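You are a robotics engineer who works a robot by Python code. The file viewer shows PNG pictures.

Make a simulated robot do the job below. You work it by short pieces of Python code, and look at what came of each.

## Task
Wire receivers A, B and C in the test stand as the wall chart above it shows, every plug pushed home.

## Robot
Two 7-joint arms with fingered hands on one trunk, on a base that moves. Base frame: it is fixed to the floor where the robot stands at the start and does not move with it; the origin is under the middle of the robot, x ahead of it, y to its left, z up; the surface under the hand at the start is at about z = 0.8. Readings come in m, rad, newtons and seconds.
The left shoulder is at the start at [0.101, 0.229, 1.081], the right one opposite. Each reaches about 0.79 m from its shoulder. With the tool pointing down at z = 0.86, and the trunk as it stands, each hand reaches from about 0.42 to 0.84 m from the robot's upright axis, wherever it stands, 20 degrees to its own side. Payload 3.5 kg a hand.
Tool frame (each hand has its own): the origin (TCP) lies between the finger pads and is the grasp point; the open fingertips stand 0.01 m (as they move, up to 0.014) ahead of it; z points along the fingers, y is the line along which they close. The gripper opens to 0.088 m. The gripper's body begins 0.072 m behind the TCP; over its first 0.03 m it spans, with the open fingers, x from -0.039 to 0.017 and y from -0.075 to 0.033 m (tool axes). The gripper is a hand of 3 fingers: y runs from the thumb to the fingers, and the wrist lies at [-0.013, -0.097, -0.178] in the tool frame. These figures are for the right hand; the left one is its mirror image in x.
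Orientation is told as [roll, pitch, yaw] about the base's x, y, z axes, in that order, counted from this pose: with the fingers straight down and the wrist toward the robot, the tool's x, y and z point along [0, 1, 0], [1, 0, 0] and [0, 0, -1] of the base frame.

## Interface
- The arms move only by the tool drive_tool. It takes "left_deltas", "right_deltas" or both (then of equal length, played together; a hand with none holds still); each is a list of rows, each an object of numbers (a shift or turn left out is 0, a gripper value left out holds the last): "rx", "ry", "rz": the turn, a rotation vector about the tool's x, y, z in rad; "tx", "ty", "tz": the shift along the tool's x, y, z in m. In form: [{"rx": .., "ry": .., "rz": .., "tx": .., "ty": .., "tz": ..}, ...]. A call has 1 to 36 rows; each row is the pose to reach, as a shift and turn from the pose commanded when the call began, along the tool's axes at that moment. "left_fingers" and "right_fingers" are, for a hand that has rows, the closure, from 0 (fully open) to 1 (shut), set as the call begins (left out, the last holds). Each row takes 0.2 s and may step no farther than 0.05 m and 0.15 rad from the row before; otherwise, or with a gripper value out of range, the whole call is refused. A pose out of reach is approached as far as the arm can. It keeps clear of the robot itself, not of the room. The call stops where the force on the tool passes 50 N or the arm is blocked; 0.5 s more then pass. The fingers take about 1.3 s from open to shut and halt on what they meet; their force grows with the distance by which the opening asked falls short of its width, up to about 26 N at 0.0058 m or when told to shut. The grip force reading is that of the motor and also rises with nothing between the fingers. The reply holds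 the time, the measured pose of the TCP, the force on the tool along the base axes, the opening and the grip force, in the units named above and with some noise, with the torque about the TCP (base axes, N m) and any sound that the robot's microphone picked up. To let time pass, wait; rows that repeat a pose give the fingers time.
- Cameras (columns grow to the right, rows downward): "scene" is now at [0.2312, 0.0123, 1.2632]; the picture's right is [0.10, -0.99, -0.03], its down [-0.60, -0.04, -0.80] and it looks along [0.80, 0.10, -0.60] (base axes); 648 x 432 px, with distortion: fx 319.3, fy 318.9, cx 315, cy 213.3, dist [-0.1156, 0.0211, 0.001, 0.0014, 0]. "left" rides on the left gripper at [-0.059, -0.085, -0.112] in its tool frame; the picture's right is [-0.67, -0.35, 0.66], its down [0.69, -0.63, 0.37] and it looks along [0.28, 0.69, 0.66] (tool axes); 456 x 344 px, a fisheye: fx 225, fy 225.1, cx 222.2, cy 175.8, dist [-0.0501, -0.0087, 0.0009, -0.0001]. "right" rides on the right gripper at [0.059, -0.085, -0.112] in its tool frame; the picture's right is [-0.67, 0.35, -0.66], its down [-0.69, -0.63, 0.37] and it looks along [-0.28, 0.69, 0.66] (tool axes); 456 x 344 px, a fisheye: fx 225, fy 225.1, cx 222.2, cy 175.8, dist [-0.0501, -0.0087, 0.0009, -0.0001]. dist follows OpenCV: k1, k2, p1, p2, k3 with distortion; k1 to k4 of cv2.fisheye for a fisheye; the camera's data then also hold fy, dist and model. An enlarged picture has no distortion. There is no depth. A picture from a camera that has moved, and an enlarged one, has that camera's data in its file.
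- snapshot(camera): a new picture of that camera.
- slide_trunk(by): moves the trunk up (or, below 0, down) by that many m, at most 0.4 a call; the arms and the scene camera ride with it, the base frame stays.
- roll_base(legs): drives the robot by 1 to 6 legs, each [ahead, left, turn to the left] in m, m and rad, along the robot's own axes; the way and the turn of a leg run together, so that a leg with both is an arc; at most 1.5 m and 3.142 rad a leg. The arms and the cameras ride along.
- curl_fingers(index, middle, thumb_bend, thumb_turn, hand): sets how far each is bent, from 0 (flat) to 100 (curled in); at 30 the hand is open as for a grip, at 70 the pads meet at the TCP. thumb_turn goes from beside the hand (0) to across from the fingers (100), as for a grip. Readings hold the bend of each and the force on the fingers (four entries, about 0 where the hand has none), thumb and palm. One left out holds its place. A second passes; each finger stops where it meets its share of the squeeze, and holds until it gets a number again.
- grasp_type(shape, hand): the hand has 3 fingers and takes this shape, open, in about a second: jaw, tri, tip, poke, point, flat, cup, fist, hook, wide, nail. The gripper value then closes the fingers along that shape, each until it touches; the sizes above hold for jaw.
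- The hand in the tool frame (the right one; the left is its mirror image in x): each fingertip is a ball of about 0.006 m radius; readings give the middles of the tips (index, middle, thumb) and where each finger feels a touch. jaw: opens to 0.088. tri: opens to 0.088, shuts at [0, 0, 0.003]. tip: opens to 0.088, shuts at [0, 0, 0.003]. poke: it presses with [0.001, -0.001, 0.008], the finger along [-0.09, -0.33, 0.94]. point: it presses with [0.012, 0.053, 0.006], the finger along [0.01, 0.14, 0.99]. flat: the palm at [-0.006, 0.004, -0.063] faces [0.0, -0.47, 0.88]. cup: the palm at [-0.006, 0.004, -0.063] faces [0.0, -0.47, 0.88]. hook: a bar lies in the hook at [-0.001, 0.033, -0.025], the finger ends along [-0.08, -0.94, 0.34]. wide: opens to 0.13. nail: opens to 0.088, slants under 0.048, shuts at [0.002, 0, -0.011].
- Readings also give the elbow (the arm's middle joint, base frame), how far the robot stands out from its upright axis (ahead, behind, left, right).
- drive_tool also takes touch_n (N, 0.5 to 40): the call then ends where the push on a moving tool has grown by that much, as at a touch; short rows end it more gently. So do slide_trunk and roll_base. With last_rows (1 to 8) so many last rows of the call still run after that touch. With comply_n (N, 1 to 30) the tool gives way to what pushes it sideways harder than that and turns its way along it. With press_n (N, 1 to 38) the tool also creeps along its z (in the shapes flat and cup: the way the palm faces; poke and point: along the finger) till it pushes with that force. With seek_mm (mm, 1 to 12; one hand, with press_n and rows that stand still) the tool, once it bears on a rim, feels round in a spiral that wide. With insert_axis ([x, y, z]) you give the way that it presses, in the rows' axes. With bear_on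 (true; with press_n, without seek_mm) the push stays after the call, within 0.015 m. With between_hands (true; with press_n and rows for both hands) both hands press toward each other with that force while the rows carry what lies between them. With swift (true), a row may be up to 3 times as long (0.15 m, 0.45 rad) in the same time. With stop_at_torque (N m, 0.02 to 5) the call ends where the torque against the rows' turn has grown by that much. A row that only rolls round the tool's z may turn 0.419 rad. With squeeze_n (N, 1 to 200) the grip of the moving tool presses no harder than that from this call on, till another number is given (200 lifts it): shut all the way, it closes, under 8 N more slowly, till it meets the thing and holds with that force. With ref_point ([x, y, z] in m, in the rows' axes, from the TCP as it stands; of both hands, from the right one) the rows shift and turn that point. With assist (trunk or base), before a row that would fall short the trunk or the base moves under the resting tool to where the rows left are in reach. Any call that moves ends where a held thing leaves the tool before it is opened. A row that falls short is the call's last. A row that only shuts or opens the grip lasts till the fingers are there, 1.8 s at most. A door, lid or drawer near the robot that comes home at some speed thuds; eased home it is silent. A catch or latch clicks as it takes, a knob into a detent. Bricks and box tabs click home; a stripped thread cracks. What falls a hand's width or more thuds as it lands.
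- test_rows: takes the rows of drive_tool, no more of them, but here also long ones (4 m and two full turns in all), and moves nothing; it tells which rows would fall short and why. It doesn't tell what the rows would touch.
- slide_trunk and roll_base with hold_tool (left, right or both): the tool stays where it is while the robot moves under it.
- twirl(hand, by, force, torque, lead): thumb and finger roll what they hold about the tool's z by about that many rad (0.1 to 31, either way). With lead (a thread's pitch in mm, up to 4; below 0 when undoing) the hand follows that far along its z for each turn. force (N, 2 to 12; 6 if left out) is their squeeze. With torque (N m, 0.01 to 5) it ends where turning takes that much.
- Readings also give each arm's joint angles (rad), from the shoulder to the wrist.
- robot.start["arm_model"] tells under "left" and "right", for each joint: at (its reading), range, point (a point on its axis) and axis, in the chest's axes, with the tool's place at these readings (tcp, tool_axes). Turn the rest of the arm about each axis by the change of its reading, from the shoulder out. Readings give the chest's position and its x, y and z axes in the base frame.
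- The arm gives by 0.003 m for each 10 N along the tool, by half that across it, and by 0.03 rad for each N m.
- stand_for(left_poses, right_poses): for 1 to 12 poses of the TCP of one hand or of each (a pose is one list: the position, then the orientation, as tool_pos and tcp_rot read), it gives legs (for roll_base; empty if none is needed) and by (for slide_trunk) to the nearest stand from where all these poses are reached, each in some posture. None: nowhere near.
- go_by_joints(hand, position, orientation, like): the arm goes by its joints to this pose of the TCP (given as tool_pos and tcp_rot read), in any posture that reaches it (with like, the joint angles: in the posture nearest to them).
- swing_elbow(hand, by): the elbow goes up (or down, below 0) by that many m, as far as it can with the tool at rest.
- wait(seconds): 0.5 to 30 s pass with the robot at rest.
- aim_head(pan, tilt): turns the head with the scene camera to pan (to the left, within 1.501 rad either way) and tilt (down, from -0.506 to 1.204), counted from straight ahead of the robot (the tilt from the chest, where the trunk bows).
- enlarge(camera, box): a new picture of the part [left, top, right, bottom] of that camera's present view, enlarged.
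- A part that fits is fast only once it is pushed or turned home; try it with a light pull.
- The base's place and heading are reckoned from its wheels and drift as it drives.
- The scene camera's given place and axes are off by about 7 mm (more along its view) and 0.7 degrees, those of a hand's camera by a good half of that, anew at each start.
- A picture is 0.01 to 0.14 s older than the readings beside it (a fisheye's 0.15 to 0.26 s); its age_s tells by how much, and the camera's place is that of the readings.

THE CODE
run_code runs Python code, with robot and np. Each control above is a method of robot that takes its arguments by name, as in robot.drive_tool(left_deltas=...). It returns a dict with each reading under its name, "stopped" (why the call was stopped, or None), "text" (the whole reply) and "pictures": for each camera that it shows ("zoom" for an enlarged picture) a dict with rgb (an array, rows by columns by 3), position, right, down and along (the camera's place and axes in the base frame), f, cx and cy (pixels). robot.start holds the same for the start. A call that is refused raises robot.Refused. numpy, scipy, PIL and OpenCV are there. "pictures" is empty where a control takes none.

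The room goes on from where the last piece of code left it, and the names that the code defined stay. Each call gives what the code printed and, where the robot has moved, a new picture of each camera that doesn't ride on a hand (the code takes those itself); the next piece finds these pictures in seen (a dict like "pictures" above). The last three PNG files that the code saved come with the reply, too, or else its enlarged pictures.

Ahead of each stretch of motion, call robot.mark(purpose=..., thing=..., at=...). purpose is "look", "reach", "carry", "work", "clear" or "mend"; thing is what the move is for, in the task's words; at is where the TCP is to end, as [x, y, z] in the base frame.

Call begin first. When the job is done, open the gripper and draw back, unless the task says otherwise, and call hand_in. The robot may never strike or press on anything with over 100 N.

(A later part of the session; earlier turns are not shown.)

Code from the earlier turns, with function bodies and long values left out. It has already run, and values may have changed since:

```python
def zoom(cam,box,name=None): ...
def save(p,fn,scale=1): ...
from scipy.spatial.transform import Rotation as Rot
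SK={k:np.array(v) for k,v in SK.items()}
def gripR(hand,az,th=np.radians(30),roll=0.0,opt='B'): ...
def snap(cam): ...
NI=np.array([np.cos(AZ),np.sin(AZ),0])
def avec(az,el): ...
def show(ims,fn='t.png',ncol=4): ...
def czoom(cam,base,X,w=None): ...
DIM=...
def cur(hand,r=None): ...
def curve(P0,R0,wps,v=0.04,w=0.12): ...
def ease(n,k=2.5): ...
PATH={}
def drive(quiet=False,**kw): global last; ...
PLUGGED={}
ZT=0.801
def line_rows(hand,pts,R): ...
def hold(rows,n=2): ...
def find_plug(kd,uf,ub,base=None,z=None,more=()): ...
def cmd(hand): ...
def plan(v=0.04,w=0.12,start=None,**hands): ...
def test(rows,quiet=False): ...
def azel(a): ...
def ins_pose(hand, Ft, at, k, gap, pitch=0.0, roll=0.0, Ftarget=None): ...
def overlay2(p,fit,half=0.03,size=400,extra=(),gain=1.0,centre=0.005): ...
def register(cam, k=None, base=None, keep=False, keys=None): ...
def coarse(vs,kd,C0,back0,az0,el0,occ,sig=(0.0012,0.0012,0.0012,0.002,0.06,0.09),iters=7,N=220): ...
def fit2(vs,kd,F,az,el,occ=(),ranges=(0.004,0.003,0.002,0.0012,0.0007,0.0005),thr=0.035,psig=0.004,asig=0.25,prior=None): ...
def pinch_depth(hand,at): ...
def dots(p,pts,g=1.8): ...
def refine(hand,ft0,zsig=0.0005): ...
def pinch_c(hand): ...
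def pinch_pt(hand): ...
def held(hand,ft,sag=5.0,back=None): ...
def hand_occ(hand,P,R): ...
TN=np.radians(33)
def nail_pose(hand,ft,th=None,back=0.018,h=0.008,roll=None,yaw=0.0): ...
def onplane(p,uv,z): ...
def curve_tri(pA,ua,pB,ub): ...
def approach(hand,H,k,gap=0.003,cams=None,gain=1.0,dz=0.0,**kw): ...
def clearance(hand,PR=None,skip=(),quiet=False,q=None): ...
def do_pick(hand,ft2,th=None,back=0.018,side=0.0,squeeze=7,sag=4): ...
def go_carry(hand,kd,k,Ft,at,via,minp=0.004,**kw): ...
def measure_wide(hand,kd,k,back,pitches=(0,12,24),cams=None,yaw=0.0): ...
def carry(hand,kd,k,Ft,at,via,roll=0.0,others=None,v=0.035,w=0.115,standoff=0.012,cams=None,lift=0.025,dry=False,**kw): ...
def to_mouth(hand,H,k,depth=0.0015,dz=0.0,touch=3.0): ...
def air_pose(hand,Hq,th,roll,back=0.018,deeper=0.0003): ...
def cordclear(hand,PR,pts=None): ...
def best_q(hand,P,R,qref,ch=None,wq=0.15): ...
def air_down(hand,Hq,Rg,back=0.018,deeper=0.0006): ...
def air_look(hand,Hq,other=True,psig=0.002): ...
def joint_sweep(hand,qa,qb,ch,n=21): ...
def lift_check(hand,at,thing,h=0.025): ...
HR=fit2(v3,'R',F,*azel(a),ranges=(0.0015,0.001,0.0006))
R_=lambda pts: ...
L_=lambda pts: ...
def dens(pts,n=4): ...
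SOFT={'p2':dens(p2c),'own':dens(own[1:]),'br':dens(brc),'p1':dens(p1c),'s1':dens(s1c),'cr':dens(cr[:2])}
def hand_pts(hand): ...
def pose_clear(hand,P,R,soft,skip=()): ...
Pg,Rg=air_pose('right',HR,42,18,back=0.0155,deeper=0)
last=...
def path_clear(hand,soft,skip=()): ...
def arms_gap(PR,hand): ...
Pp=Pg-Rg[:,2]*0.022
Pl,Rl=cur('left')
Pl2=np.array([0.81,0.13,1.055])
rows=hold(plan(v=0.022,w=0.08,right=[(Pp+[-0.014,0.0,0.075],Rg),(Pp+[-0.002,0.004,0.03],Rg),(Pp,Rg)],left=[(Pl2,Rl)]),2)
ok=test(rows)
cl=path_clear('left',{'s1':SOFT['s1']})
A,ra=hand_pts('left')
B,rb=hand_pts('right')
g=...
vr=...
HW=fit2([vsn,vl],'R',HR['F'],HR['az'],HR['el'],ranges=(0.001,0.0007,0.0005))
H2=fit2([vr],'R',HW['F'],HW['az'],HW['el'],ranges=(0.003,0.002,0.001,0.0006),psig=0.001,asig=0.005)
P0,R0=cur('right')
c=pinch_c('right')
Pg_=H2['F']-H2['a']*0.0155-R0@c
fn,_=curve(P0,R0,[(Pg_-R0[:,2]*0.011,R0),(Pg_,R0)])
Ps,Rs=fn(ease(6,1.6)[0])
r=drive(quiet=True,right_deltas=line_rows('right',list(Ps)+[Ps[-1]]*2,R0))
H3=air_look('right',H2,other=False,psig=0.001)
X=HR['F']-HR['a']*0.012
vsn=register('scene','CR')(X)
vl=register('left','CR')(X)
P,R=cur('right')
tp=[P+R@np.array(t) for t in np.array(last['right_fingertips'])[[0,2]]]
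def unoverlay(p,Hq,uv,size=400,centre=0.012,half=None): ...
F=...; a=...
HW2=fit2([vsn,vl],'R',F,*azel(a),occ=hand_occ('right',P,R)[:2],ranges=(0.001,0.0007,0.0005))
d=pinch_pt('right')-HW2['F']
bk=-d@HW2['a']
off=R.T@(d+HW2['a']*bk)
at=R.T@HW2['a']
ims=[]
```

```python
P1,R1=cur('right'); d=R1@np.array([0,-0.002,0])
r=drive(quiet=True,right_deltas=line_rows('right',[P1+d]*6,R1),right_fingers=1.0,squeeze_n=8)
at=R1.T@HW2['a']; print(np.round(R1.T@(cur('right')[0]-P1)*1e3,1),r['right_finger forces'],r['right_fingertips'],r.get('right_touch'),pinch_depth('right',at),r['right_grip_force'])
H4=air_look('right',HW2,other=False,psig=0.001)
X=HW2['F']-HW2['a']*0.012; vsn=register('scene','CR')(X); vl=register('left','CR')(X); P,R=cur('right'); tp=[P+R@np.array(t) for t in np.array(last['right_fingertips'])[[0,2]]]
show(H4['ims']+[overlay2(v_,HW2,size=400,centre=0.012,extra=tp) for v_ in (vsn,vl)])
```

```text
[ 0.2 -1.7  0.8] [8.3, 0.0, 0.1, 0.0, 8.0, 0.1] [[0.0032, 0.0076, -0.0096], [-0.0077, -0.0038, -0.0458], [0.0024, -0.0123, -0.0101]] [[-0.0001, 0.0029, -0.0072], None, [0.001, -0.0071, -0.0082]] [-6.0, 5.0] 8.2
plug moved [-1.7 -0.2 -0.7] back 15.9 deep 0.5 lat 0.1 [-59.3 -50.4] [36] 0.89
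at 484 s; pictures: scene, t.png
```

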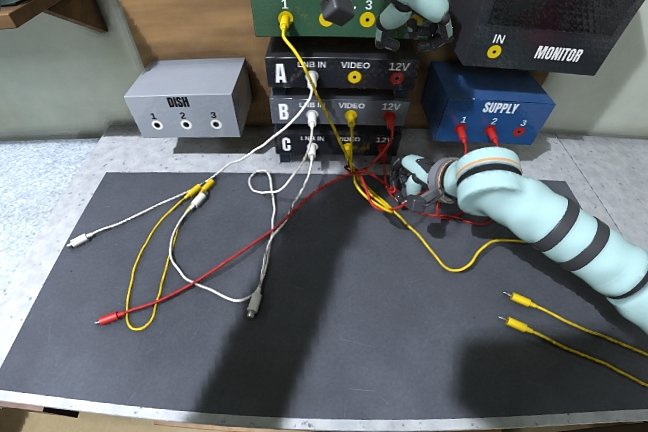

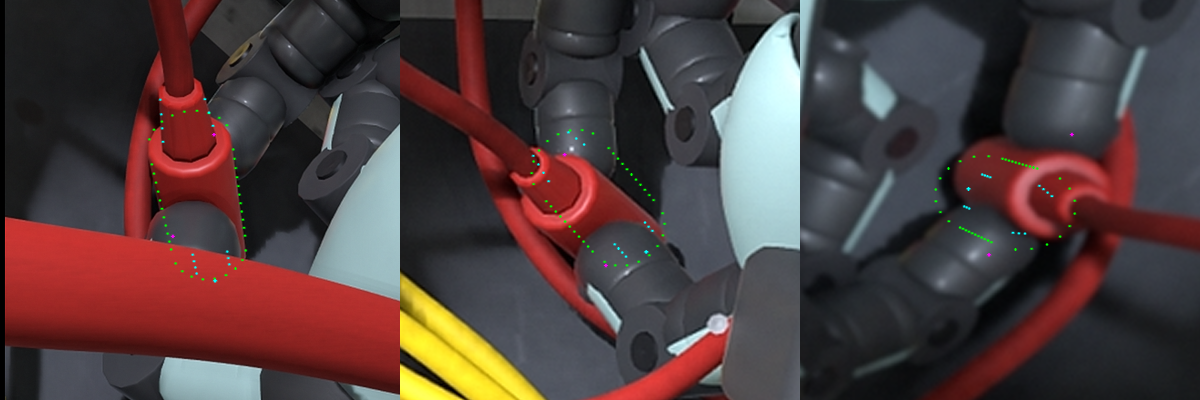

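```python
Ft,at=held('right',H4,sag=6); P0,R0=cur('right')
via=[(P0+[-0.004,-0.002,0.045],R0),(P0+[-0.015,-0.02,0.11],gripR('right',np.radians(-75),np.radians(3),np.radians(8))),(np.array([0.755,-0.05,0.945]),gripR('right',np.radians(-45),np.radians(22))),(np.array([0.775,-0.152,0.91]),gripR('right',np.radians(-8),np.radians(34)))]
carry('right','R','P3',Ft,at,via,lift=0,v=0.028,w=0.1,dry=True); S2_={k:SOFT[k] for k in ('p2','br','p1')}; print(path_clear('right',S2_),arms_gap(PATH['right'],'right'))
H=go_carry('right','R','P3',Ft,at,via,lift=0,v=0.028,w=0.1)
```

```text
pinch 15.9 mm behind the shoulder, tilt 33
{'right_deltas': 25} every row is in reach
{'panel': 29, 'mat': 22, 'plug': 4, 'p2': 6, 'br': 6, 'p1': 62} 0.04548704249063518
{'right_deltas': 25} every row is in reach
right clear {'table': (0.024, 0, 8), 'panel': (0.029, 22, 8), 'plug': (0.009, 0, (7, 'CR'))} ik err 0.0 q end [ 1.05  1.12 -0.37  1.26  2.18 -1.47 -1.18]
t=489.1 stopped=None
 L P[0.8108, 0.1284, 1.0541] rot[0.464, -0.002, -1.516] F[-0.1, -0.3, 0.1] w=0.0227 g=0.0 q[2.38, 0.53, -1.81, 1.06, -0.96, 0.87, 2.02] el[0.52, 0.42, 1.22]
 R P[0.8391, -0.112, 0.8927] rot[-0.573, -0.002, 1.619] F[-0.6, 0.6, -0.2] w=0.0051 g=7.6 q[1.04, 1.13, -0.36, 1.29, 2.19, -1.46, -1.17] el[0.48, -0.25, 0.98]
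 left_mean force: [0.11, 0.04, 0.08] | right_mean force: [-0.15, 0.38, 0.15] | right_touch: [[0.0017, 0.0024, -0.0066], -, [-0.0003, -0.0082, -0.0074]] | right joints allow a turn about the tool's z of: [4.538, -2.967]
[[0.0032, 0.0076, -0.0096], [-0.0068, -0.0019, -0.0483], [0.0017, -0.0127, -0.0126]] [6.0, 0.0, 0.1, 0.0, 5.9, 0.0]
shoulder [-22.41   0.49   1.54] tip [-13.63   0.32   5.15] yaw,pitch [-1.1 22.3] [3, 37, 22] 0.98 sd [0.11 0.14 0.13] [0.3 0.3]
  back 15.7 depth angles [27.0, 47.0]
at 489 s; pictures: scene, t.png
```

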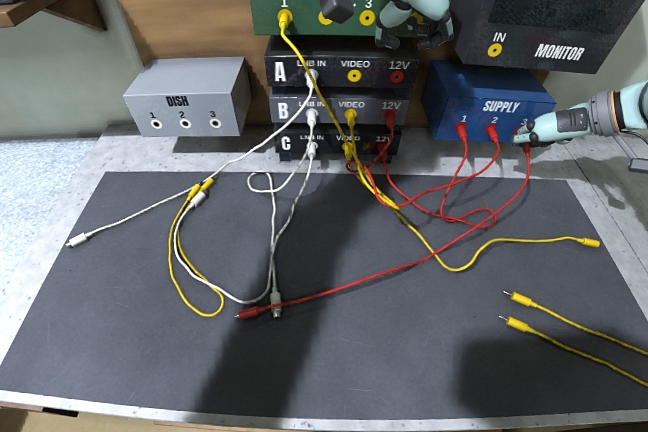

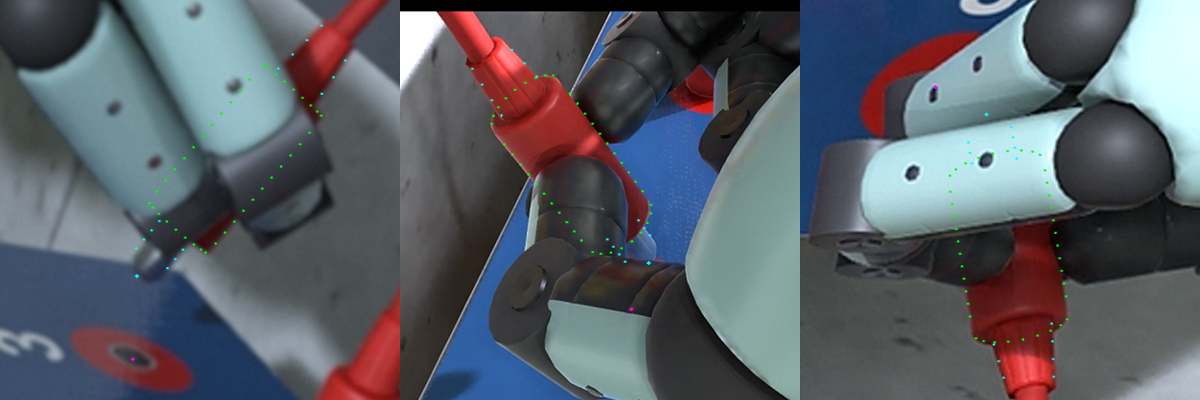

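```python
def deep_of(hand,H):
    P,R=cur(hand); d=pinch_pt(hand)-H['F']; bk=-d@H['a']; off=R.T@(d+H['a']*bk); at=R.T@H['a']; return round(float(off@np.array([-np.sign(at[0])*at[2],0,abs(at[0])]))*1e3,1)
print('deep',deep_of('right',H))
H=approach('right',H,'P3',gap=0.003,gain=0.4,dz=-0.0004); print('deep',deep_of('right',H),last['right_fingertips']); show(H['ims'])
```

```text
deep -5.5
approach err [ 1.1 -2.1 -1.2] None [ 1.21  1.07 -0.46  1.06  2.28 -1.67 -1.09] [5.9, 0.0, 0.1, 0.0, 5.7, 0.0]
shoulder [-11.58  -0.07  -3.08] tip [-2.34 -0.11 -0.87] yaw,pitch [-0.2 13.4] [12, 44, 33] 0.97 sd [0.09 0.06 0.06] [0.2 0.2]
  back 15.4 depth angles [27.0, 48.0]
deep -4.7 [[0.0032, 0.0076, -0.0096], [-0.0068, -0.0019, -0.0483], [0.0017, -0.0127, -0.0126]]
at 491 s; pictures: scene, t.png
```

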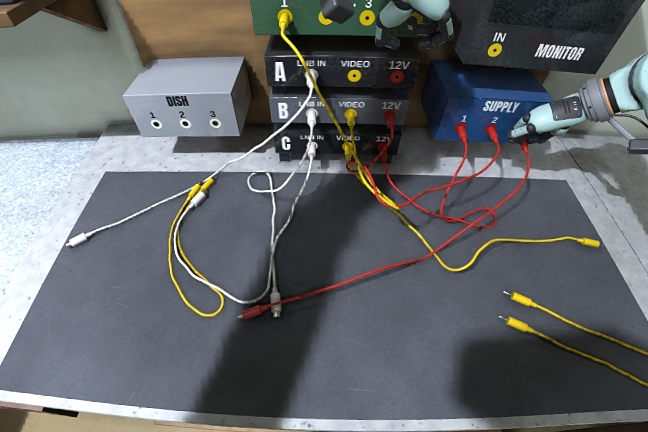

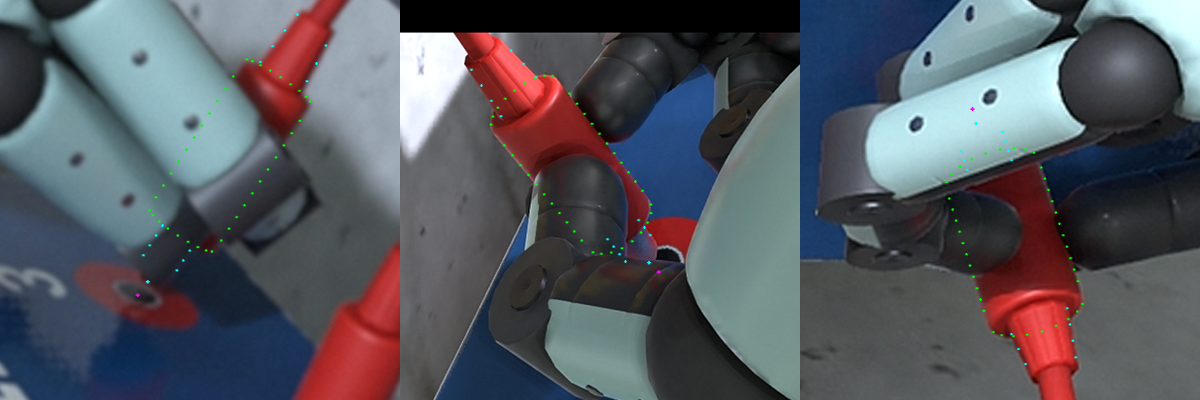

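```python
H=to_mouth('right',H,'P3',depth=0.0055,dz=-0.0002,touch=4.0); print('deep',deep_of('right',H),last['right_fingertips']); show(H['ims'])
```

```text
mouth moved [-0.2  1.   1.8] of [7.8 0.1 0.7] TOUCH [-0.4 -1.5  0.9] [0.1, 0.1, 0.1, 0.1, 0.0, 0.0]
shoulder [-12.02   0.64  -1.36] tip [-2.93  0.66  1.39] yaw,pitch [ 0.2 16.8] [0, 0, 0] nan sd [4. 4. 4.] [14.3 14.3]
  back 15.1 depth angles None
deep -5.1 [[0.0035, 0.0033, -0.0101], [-0.0073, -0.0047, -0.0401], [0.0018, -0.006, -0.0111]]
at 492 s; pictures: scene, t.png
```

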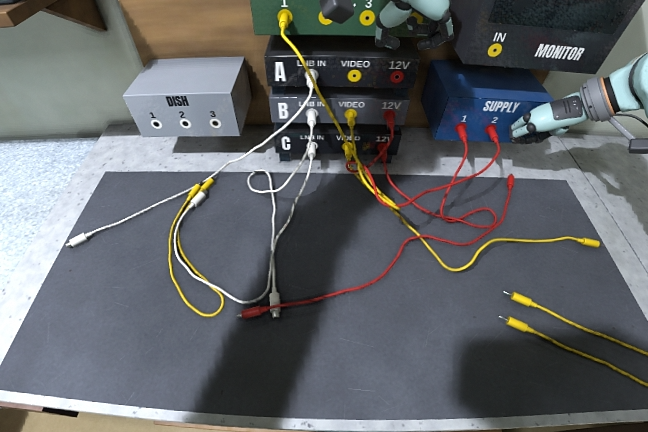

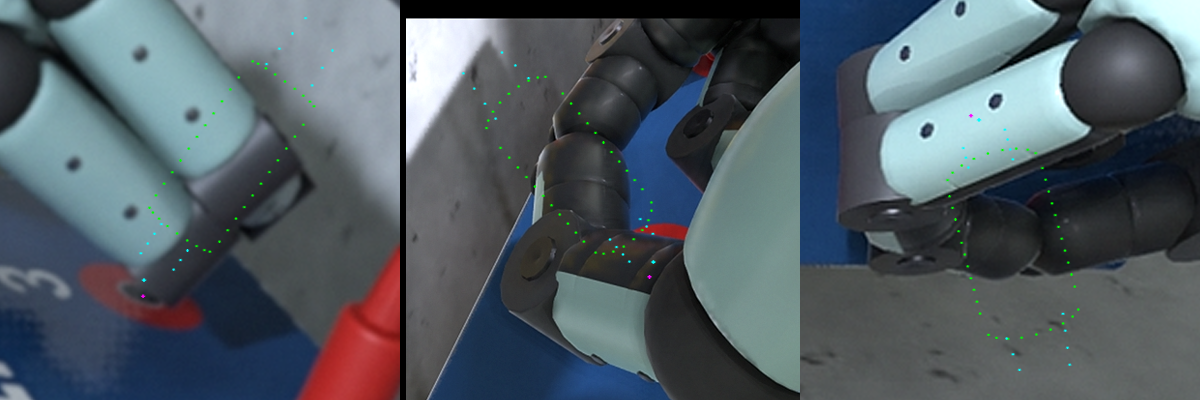

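```python
import inspect, time
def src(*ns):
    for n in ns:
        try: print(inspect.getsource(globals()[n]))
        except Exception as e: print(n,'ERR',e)
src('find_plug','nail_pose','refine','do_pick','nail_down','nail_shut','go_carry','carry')
```

```text
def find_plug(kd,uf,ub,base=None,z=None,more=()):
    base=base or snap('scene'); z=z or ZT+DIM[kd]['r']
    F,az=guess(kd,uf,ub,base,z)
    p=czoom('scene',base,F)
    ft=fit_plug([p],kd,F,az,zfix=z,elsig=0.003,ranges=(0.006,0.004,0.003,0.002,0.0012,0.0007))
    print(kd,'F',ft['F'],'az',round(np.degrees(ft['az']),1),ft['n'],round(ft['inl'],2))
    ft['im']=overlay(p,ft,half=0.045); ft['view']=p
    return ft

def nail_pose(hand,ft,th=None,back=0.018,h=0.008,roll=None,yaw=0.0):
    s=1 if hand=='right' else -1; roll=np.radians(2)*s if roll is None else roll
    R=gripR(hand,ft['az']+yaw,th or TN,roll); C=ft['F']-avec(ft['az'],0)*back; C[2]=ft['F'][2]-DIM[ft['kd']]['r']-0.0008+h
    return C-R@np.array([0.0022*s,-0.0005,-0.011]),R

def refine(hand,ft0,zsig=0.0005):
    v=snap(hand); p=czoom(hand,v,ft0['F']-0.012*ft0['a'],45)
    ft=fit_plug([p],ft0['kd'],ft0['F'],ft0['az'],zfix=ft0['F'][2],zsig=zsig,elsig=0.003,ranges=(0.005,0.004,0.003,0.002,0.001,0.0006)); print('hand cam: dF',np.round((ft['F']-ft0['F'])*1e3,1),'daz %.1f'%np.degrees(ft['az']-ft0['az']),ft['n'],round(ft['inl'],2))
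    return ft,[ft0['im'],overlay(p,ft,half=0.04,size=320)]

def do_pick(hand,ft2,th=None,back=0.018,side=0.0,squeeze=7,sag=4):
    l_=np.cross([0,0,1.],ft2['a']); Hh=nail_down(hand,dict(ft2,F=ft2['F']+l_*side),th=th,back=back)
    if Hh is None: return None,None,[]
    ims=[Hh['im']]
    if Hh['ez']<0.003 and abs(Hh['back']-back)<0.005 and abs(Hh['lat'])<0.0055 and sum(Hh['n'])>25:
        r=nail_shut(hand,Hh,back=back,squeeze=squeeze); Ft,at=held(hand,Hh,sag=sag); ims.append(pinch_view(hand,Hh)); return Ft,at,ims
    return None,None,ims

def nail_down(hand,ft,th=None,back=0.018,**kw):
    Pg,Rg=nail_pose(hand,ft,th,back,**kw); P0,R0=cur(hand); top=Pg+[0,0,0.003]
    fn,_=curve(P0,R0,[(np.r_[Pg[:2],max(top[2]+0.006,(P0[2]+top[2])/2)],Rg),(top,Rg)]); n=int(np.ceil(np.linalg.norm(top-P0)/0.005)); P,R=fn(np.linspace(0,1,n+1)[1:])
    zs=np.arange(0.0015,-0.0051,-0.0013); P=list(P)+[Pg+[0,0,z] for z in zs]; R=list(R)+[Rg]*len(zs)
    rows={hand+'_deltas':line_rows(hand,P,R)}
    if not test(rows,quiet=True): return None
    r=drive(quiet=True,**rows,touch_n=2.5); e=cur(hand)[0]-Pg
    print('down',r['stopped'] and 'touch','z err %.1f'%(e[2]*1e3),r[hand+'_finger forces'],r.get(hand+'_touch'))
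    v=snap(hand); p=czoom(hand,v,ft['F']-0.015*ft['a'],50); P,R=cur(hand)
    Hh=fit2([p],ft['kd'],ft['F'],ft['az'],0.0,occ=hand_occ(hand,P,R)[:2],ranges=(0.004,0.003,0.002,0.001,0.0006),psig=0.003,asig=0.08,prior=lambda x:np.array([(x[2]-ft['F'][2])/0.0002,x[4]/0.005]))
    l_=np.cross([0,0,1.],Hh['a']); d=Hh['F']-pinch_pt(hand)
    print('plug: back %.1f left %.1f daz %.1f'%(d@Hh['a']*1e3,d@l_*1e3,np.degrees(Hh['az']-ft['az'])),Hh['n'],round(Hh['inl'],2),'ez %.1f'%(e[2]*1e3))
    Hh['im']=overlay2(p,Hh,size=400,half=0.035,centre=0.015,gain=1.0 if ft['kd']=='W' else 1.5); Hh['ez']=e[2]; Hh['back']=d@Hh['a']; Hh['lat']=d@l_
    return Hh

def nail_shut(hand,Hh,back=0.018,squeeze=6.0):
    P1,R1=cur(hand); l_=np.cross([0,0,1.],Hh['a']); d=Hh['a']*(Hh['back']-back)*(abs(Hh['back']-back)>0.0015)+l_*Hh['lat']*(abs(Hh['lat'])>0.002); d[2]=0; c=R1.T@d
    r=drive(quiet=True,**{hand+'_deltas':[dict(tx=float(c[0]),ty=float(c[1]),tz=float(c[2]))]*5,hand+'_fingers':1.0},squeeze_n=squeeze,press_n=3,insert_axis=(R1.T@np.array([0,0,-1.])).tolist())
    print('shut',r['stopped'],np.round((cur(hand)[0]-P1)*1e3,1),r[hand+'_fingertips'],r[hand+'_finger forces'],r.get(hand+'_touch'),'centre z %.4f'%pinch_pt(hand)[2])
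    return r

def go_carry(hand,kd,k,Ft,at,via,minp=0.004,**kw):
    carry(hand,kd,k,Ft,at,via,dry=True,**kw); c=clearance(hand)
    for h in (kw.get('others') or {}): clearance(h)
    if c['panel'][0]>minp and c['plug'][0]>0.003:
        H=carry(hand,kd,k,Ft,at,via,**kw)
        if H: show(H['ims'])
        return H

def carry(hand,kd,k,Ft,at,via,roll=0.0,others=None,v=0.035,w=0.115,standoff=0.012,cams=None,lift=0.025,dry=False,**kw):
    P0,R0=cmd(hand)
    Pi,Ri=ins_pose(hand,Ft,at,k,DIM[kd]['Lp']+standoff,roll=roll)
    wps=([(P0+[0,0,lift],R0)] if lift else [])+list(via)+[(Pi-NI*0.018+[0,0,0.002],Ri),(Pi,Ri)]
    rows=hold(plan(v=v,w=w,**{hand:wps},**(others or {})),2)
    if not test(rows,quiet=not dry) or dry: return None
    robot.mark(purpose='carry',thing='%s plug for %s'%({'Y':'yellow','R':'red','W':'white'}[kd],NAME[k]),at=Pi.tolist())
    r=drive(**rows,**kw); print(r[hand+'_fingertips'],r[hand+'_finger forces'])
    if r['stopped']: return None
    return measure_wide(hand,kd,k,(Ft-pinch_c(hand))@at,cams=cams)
at 492 s; pictures: none, as the robot has not moved
```

```python
base=snap('scene'); save(base,'s.png',2)
z1=zoom('scene',[470,150,560,215],'z1.png')
v=snap('right'); save(v,'r.png',2)
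print(DIM, TN, ZT); print(PLUGGED.keys())
```

```text
{'Y': {'r': 0.006, 'L': 0.0255, 'rp': 0.0016, 'Lp': 0.0137, 'rb': (0.0038, 0.0028), 'Lb': 0.0102}, 'R': {'r': 0.0059, 'L': 0.0254, 'rp': 0.00275, 'Lp': 0.0095, 'rb': (0.0038, 0.0028), 'Lb': 0.0102}, 'W': {'r': 0.007, 'L': 0.0254, 'rp': 0.0046, 'Lp': 0.009, 'rb': (0.004, 0.0028), 'Lb': 0.0102}} 0.5759586531581288 0.8003102418935325
dict_keys(['CR', 'P1', 'CV', 'CL', 'BR', 'P2', 'BV', 'BL', 'AL', 'S1'])
at 492 s; pictures: s.png, r.png
```

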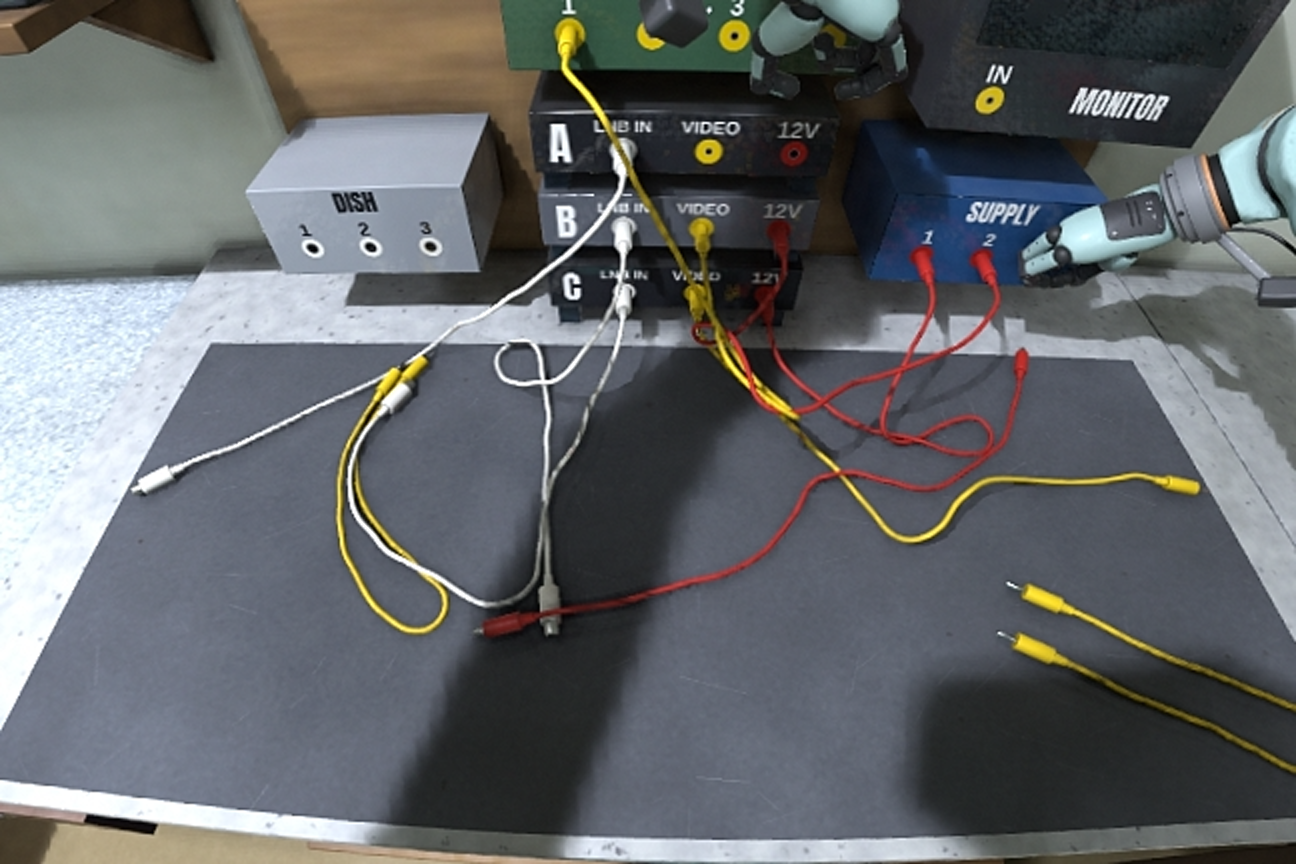

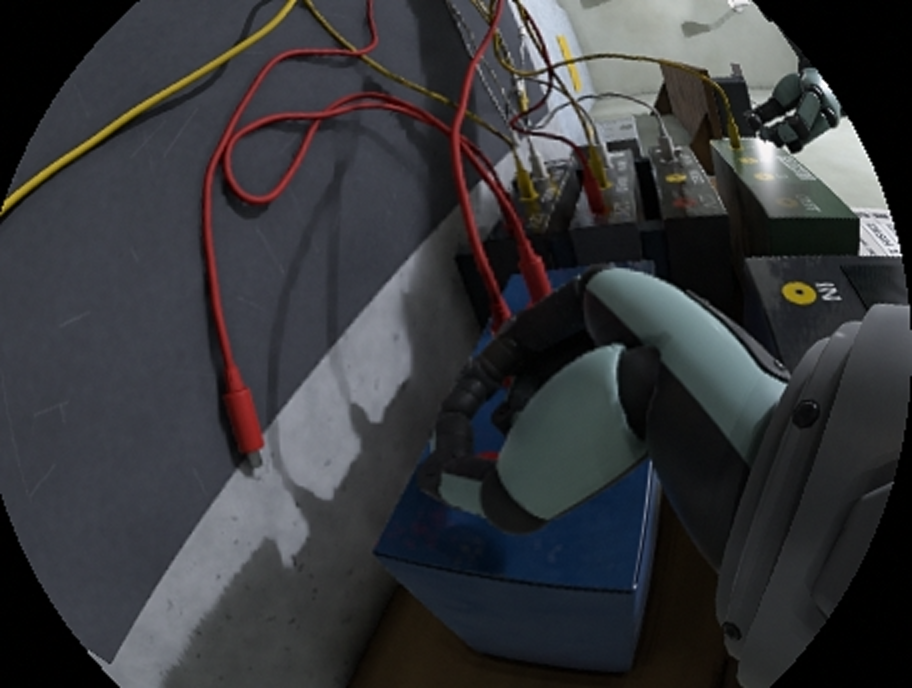

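```python
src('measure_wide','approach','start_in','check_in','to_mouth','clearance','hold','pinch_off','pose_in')
ft=find_plug('R',(511,175),(509,188),base)
v=snap('right'); p=czoom('right',v,ft['F']-0.012*ft['a'],45)
f2=fit2([ft['view'],p],'R',ft['F'],ft['az'],0.0,psig=0.006,asig=0.2)
print(f2['F'],np.degrees([f2['az'],f2['el']]),f2['n'],f2['inl'])
show([ft['im'],overlay2(ft['view'],f2,size=320),overlay2(p,f2,size=320)])
```

```text
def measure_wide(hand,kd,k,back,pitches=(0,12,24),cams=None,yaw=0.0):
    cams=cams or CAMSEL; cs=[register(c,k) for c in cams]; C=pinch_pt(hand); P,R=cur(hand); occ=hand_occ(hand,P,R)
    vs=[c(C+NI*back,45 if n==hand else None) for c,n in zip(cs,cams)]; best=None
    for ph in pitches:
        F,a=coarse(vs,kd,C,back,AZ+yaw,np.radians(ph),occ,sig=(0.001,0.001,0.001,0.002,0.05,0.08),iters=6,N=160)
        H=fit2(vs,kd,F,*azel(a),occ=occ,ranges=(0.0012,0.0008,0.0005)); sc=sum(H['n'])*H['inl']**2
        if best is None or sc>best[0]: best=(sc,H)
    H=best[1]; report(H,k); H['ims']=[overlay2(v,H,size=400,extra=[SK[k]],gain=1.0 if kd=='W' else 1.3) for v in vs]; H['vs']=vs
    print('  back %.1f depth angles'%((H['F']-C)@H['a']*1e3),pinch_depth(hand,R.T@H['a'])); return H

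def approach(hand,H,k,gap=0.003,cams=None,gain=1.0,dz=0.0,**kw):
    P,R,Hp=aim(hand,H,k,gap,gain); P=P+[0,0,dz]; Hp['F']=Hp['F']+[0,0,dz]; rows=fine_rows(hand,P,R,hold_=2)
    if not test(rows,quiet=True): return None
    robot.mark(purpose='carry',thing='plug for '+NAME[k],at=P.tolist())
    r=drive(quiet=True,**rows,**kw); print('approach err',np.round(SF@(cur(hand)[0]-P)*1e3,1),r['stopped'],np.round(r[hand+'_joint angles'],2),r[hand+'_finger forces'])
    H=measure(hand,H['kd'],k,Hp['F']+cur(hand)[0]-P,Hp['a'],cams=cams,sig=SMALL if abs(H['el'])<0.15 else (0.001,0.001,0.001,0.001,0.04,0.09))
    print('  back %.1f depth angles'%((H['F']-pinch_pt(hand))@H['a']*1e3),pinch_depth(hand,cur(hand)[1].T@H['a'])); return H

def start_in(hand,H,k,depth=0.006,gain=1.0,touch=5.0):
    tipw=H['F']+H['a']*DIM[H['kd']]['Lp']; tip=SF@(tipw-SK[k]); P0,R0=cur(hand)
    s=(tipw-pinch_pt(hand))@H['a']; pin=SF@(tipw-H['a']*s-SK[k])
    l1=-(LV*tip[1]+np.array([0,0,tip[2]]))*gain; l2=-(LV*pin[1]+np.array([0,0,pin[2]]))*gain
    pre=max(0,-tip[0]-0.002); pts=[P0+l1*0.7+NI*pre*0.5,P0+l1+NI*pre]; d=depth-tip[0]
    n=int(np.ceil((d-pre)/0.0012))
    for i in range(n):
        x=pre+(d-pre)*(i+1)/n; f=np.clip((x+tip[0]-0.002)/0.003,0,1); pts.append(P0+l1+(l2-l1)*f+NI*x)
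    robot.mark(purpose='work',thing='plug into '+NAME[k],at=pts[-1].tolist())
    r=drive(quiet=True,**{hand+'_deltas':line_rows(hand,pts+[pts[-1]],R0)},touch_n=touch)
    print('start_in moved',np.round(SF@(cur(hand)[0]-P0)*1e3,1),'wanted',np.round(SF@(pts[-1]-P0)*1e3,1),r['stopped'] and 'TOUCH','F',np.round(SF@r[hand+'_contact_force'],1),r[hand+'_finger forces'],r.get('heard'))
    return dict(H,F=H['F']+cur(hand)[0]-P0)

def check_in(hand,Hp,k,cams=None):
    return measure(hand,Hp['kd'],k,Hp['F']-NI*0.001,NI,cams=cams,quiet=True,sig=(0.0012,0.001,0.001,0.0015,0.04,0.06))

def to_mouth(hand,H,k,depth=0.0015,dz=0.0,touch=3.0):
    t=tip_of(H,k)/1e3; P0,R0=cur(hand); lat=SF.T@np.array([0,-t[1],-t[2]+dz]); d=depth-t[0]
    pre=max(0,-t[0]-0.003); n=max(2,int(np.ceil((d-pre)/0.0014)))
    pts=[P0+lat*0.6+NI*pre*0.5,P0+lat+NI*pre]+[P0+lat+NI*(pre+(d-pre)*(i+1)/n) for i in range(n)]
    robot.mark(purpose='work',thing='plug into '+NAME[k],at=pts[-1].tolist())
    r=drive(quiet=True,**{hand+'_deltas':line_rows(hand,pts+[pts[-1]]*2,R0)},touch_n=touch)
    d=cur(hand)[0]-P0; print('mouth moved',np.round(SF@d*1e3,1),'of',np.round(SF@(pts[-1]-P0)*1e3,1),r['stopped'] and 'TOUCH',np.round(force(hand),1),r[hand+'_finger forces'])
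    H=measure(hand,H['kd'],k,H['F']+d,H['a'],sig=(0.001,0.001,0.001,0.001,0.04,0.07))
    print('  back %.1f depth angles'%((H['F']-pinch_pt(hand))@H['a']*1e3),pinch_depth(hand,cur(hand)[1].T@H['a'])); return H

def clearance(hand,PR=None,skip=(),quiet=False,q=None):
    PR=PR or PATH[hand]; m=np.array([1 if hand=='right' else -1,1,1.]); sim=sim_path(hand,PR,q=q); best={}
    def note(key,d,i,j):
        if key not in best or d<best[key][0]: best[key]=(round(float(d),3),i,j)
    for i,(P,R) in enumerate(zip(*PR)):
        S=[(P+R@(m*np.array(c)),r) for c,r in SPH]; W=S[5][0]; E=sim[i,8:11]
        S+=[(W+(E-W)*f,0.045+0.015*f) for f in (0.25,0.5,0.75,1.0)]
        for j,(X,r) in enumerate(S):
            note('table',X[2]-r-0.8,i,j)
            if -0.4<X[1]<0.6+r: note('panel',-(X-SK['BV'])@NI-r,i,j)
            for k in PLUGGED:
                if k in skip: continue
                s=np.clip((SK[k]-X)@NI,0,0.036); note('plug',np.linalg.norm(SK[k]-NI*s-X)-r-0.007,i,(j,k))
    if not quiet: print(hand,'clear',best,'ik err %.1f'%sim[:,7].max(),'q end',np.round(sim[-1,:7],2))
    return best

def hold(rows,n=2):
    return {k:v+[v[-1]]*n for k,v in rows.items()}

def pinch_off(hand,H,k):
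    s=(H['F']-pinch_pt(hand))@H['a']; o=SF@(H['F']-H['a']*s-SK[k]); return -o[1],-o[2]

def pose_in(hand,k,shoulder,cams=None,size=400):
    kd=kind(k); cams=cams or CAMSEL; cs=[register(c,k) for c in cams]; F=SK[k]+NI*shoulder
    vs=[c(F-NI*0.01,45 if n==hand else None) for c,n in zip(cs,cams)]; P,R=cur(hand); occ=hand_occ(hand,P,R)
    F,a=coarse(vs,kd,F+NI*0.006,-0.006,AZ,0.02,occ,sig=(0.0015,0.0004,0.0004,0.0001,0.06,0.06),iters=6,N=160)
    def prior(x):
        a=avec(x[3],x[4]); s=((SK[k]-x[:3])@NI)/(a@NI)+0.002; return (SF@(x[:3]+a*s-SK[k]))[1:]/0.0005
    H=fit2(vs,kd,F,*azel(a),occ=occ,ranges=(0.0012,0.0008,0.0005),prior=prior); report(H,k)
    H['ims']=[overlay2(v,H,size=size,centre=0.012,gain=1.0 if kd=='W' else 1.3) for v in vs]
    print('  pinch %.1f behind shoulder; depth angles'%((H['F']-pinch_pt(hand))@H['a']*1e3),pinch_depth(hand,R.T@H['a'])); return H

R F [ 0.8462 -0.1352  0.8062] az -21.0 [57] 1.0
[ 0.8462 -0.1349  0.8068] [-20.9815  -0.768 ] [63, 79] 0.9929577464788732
at 492 s; pictures: t.png
```

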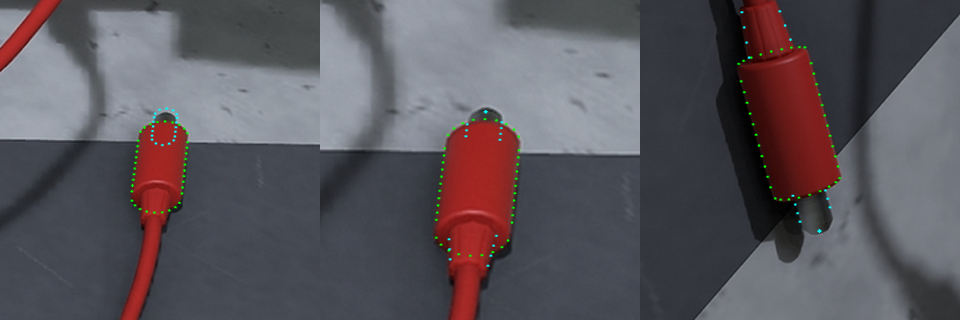

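```python
ua=[(497,143),(498,150),(492,162),(480,172),(460,180),(440,186),(420,194)]
ub=[(250,160),(243,140),(233,110),(228,80),(231,55),(240,25),(249,2)]
c2=curve_tri(base,ua,v,ub); print(np.round(c2,4))
ft=dict(ft,F=np.r_[f2['F'][:2],ft['F'][2]],az=f2['az'],a=avec(f2['az'],0))
soft={'P2cord':dens(np.vstack([[SK['P2']-NI*0.036],c2[:,:3]]))}
for th in (33,38):
  for roll in (2,10):
    Pg,Rg=nail_pose('right',ft,np.radians(th),roll=np.radians(roll))
    print(th,roll,{k:round(x*1e3) for k,x in pose_clear('right',Pg,Rg,soft).items()},{k:round(x*1e3) for k,x in pose_clear('right',Pg+[0,0,0.022],Rg,soft).items()})
Pg,Rg=nail_pose('right',ft); P0,R0=cur('right'); print(P0,pinch_pt('right'),Pg)
rows=hold(plan(v=0.02,w=0.08,right=[(P0-NI*0.022+[0,-0.006,-0.008],R0),(Pg+[-0.004,-0.003,0.045],Rg),(Pg+[0,0,0.022],Rg)]),2)
test(rows); clearance('right'); print(path_clear('right',soft))
```

```text
[[ 0.8191 -0.0416  0.8916  0.    ]
 [ 0.8033 -0.0397  0.8904  0.    ]
 [ 0.7742 -0.0234  0.8905  0.    ]
 [ 0.7353  0.0097  0.907   0.0015]
 [ 0.7307  0.0358  0.8975  0.0046]
 [ 0.7271  0.0626  0.8889  0.0064]
 [ 0.7222  0.0903  0.8789  0.0096]]
33 2 {'panel': 19, 'mat': 0, 'plug': 35, 'P2cord': 39} {'panel': 19, 'mat': 22, 'plug': 24, 'P2cord': 28}
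33 10 {'panel': 20, 'mat': -5, 'plug': 40, 'P2cord': 44} {'panel': 20, 'mat': 17, 'plug': 29, 'P2cord': 33}
38 2 {'panel': 21, 'mat': 0, 'plug': 37, 'P2cord': 41} {'panel': 21, 'mat': 22, 'plug': 25, 'P2cord': 29}
38 10 {'panel': 23, 'mat': -5, 'plug': 42, 'P2cord': 46} {'panel': 23, 'mat': 17, 'plug': 29, 'P2cord': 33}
[ 0.8489 -0.113   0.8906] [ 0.8422 -0.1147  0.8992] [ 0.8369 -0.1305  0.7995]
{'right_deltas': 13} every row is in reach
right clear {'table': (0.026, 10, 8), 'panel': (0.022, 10, 7), 'plug': (0.01, 0, (7, 'P2'))} ik err 0.0 q end [ 0.81  1.13 -0.36  1.49  1.7  -1.03 -0.82]
{'panel': 19, 'mat': 22, 'plug': 6, 'P2cord': 10}
at 492 s; pictures: scene
```

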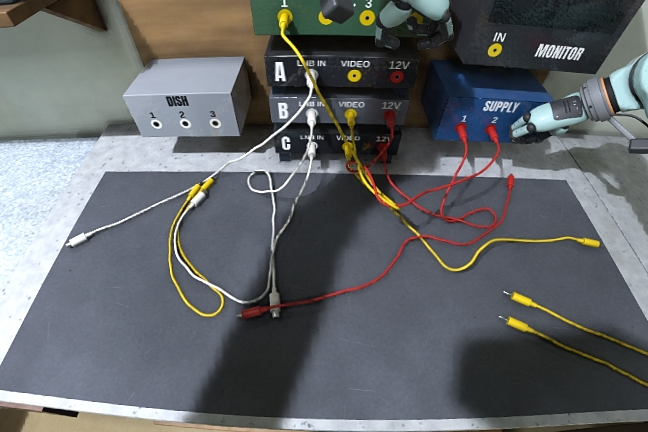

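```python
robot.mark(purpose='mend',thing='fallen red plug for SUPPLY 3',at=Pg.tolist())
r=drive(**rows,right_fingers=0.74)
ft2,ims=refine('right',ft,0.0004); show(ims)
```

```text
t=494.9 stopped=None
 L P[0.8108, 0.1285, 1.0542] rot[0.464, -0.002, -1.516] F[-0.1, 0.7, -0.2] w=0.0227 g=0.1 q[2.37, 0.53, -1.81, 1.06, -0.96, 0.87, 2.02] el[0.52, 0.42, 1.22]
 R P[0.8375, -0.1309, 0.8205] rot[-0.57, -0.036, 1.208] F[-0.7, -1.0, -0.2] w=0.0222 g=0.0 q[0.81, 1.15, -0.38, 1.5, 1.72, -1.01, -0.83] el[0.44, -0.27, 0.95]
 left_mean force: [-0.44, -0.1, 0.32] | right_mean force: [-0.17, -0.06, 0.45] | right joints allow a turn about the tool's z of: [4.014, -3.665]
hand cam: dF [ 0.  -0.2  1.3] daz 0.2 [57] 0.88
at 495 s; pictures: scene, t.png
```

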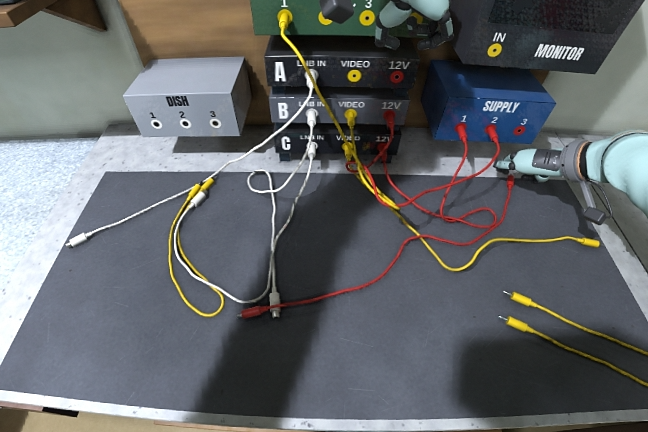

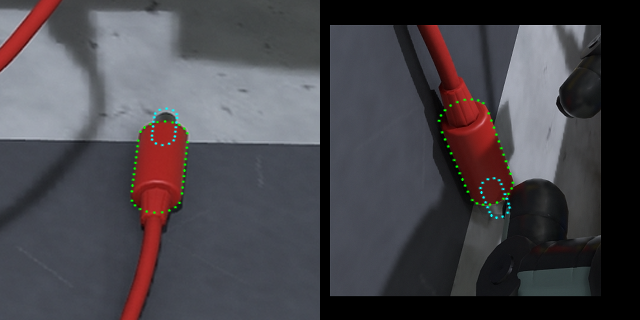

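```python
ft2['F'][2]=0.8067
robot.mark(purpose='reach',thing='red plug for SUPPLY 3',at=Pg.tolist())
Ft,at,ims=do_pick('right',ft2,back=0.0175,squeeze=8,sag=6); show(ims)
if at is not None: print(pinch_depth('right',at))
```

```text
down touch z err -0.6 [0.0, 0.1, 0.0, 0.0, 1.1, 0.0] [None, None, [0.0055, -0.0142, -0.0048]]
plug: back 18.8 left 0.7 daz -0.1 [52] 0.96 ez -0.6
shut None [0.2 0.  0.1] [[0.0032, 0.0072, -0.0096], [-0.0076, -0.0031, -0.0472], [0.0022, -0.0126, -0.0127]] [9.9, 0.0, 0.1, 0.1, 6.7, 0.0] [[0.0031, 0.004, -0.0079], None, [0.0008, -0.0077, -0.0094]] centre z 0.8072
pinch 20.1 mm behind the shoulder, tilt 27
[25.0, 25.0]
at 499 s; pictures: scene, t.png
```

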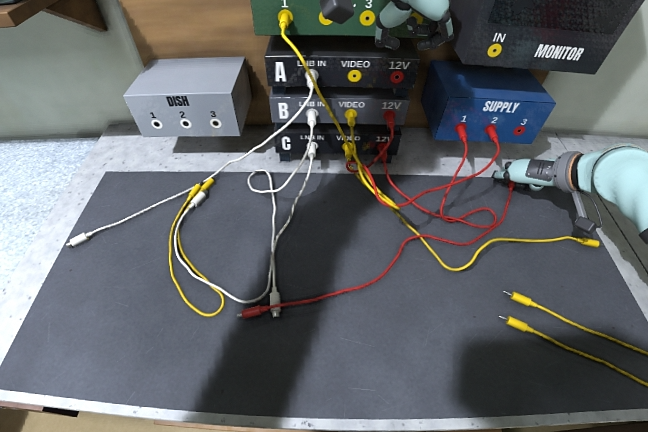

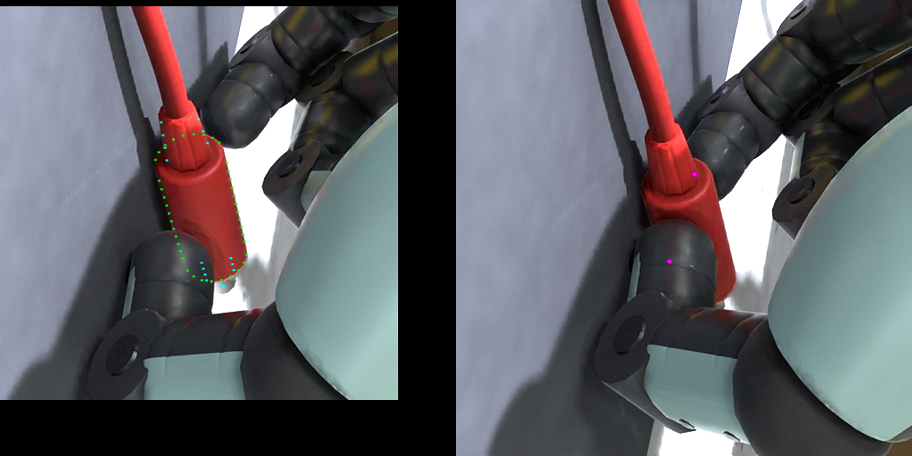

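```python
lift_check('right',at,'red plug for SUPPLY 3',h=0.025)
v=snap('right'); save(v,'r.png',2)
```

```text
None [[0.0032, 0.0072, -0.0096], [-0.007, -0.003, -0.0458], [0.0022, -0.0126, -0.0127]] [2.8, 0.0, 0.1, 0.1, 2.8, 0.0] [[0.0025, 0.0038, -0.0094], None, [0.0019, -0.0074, -0.0117]] [-2.0, 8.0]
at 501 s; pictures: scene, r.png
```

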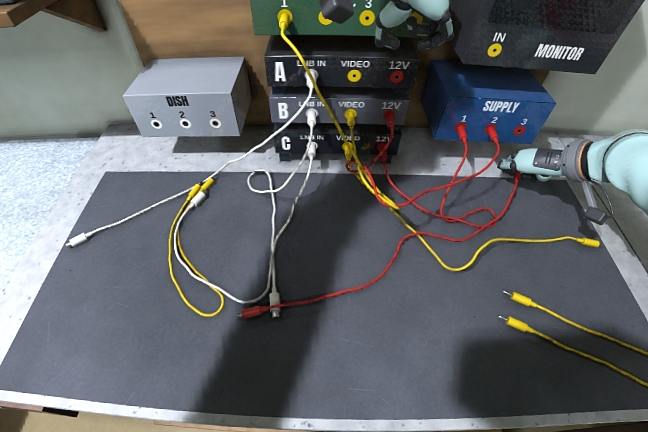

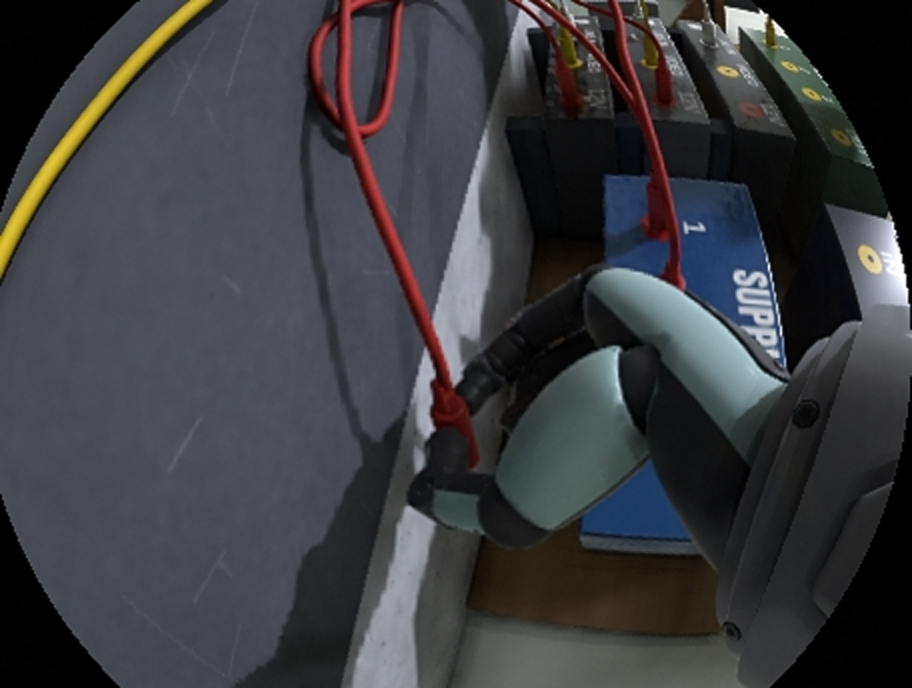

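```python
P0,R0=cmd('right'); Pi,Ri=ins_pose('right',Ft,at,'P3',DIM['R']['Lp']+0.010)
rows=hold(plan(v=0.016,w=0.07,right=[((P0+Pi)/2-NI*0.006+[0,-0.003,0],Rot.from_rotvec(0.5*Rot.from_matrix(Ri@R0.T).as_rotvec()).as_matrix()@R0),(Pi,Ri)]),2)
test(rows); clearance('right'); print(path_clear('right',soft),P0,Pi)
robot.mark(purpose='carry',thing='red plug for SUPPLY 3',at=Pi.tolist())
r=drive(**rows); print(r['right_fingertips'],r['right_finger forces'])
H=measure_wide('right','R','P3',(Ft-pinch_c('right'))@at,cams=['right','scene']); show(H['ims']); print(deep_of('right',H))
```

```text
{'right_deltas': 11} every row is in reach
right clear {'table': (0.032, 0, 8), 'panel': (0.024, 0, 7), 'plug': (0.01, 8, (7, 'P2'))} ik err 0.0 q end [ 1.12  1.1  -0.41  1.19  2.23 -1.59 -1.1 ]
{'panel': 20, 'mat': 28, 'plug': 7, 'P2cord': 11} [ 0.8375 -0.1311  0.8235] [ 0.8381 -0.1141  0.8914]
t=502.9 stopped=None
 L P[0.8109, 0.1284, 1.054] rot[0.462, -0.001, -1.517] F[-0.6, 0.2, -0.9] w=0.0227 g=0.1 q[2.38, 0.53, -1.81, 1.06, -0.96, 0.87, 2.02] el[0.52, 0.42, 1.22]
 R P[0.8367, -0.1148, 0.89] rot[-0.474, -0.001, 1.62] F[1.0, 0.4, -0.1] w=0.0068 g=4.0 q[1.11, 1.12, -0.41, 1.22, 2.25, -1.57, -1.09] el[0.49, -0.24, 0.99]
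 left_mean force: [0.06, -0.25, -0.28] | right_mean force: [-0.31, 0.03, -0.29] | right_touch: [[0.0036, 0.0035, -0.0102], -, [0.0022, -0.0075, -0.0115]] | right joints allow a turn about the tool's z of: [4.363, -2.967]
[[0.0032, 0.0072, -0.0096], [-0.007, -0.003, -0.0458], [0.0022, -0.0126, -0.0127]] [2.7, 0.0, 0.0, 0.0, 2.5, 0.0]
shoulder [-21.86  -1.26  -2.26] tip [-12.39  -1.96  -2.43] yaw,pitch [-4.2 -1.1] [34, 19] 0.98 sd [0.14 0.14 0.09] [0.4 0.2]
  back 19.1 depth angles [-5.0, 12.0]
-0.5
at 503 s; pictures: scene, t.png
```

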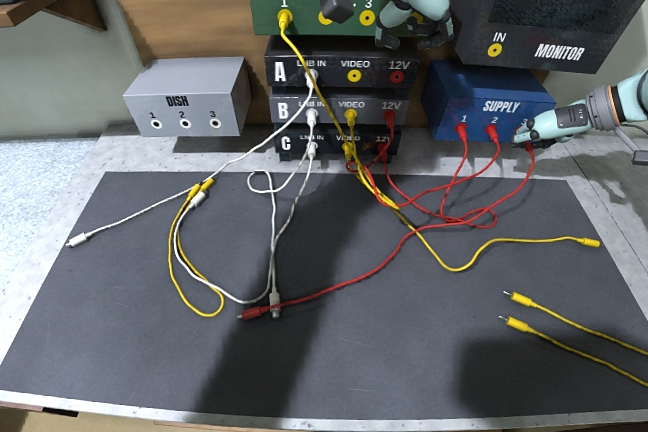

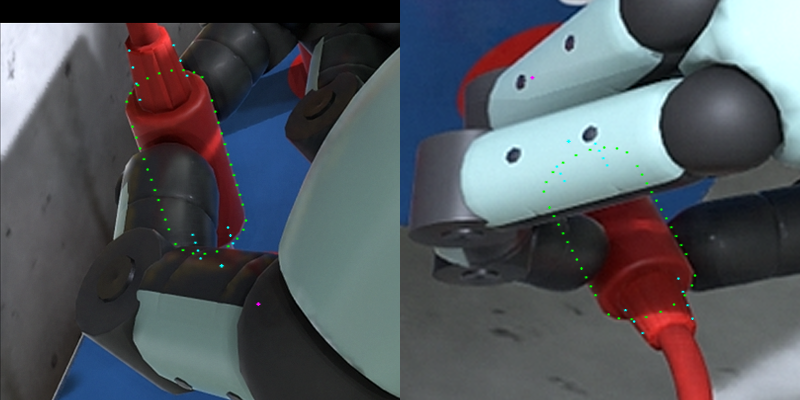

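```python
CAMSEL=['right','scene']
H=approach('right',H,'P3',gap=0.003,gain=0.8); show(H['ims']); print(deep_of('right',H))
```

```text
approach err [-0.4 -0.1 -0.5] None [ 1.16  1.09 -0.42  1.12  2.28 -1.64 -1.17] [2.6, 0.0, 0.0, 0.1, 2.6, 0.0]
shoulder [-12.28  -0.35   2.17] tip [-2.87 -0.6   3.43] yaw,pitch [-1.6  7.6] [33, 19] 0.98 sd [0.14 0.16 0.12] [0.4 0.3]
  back 19.8 depth angles [-8.0, 12.0]
-0.6
at 505 s; pictures: scene, t.png
```

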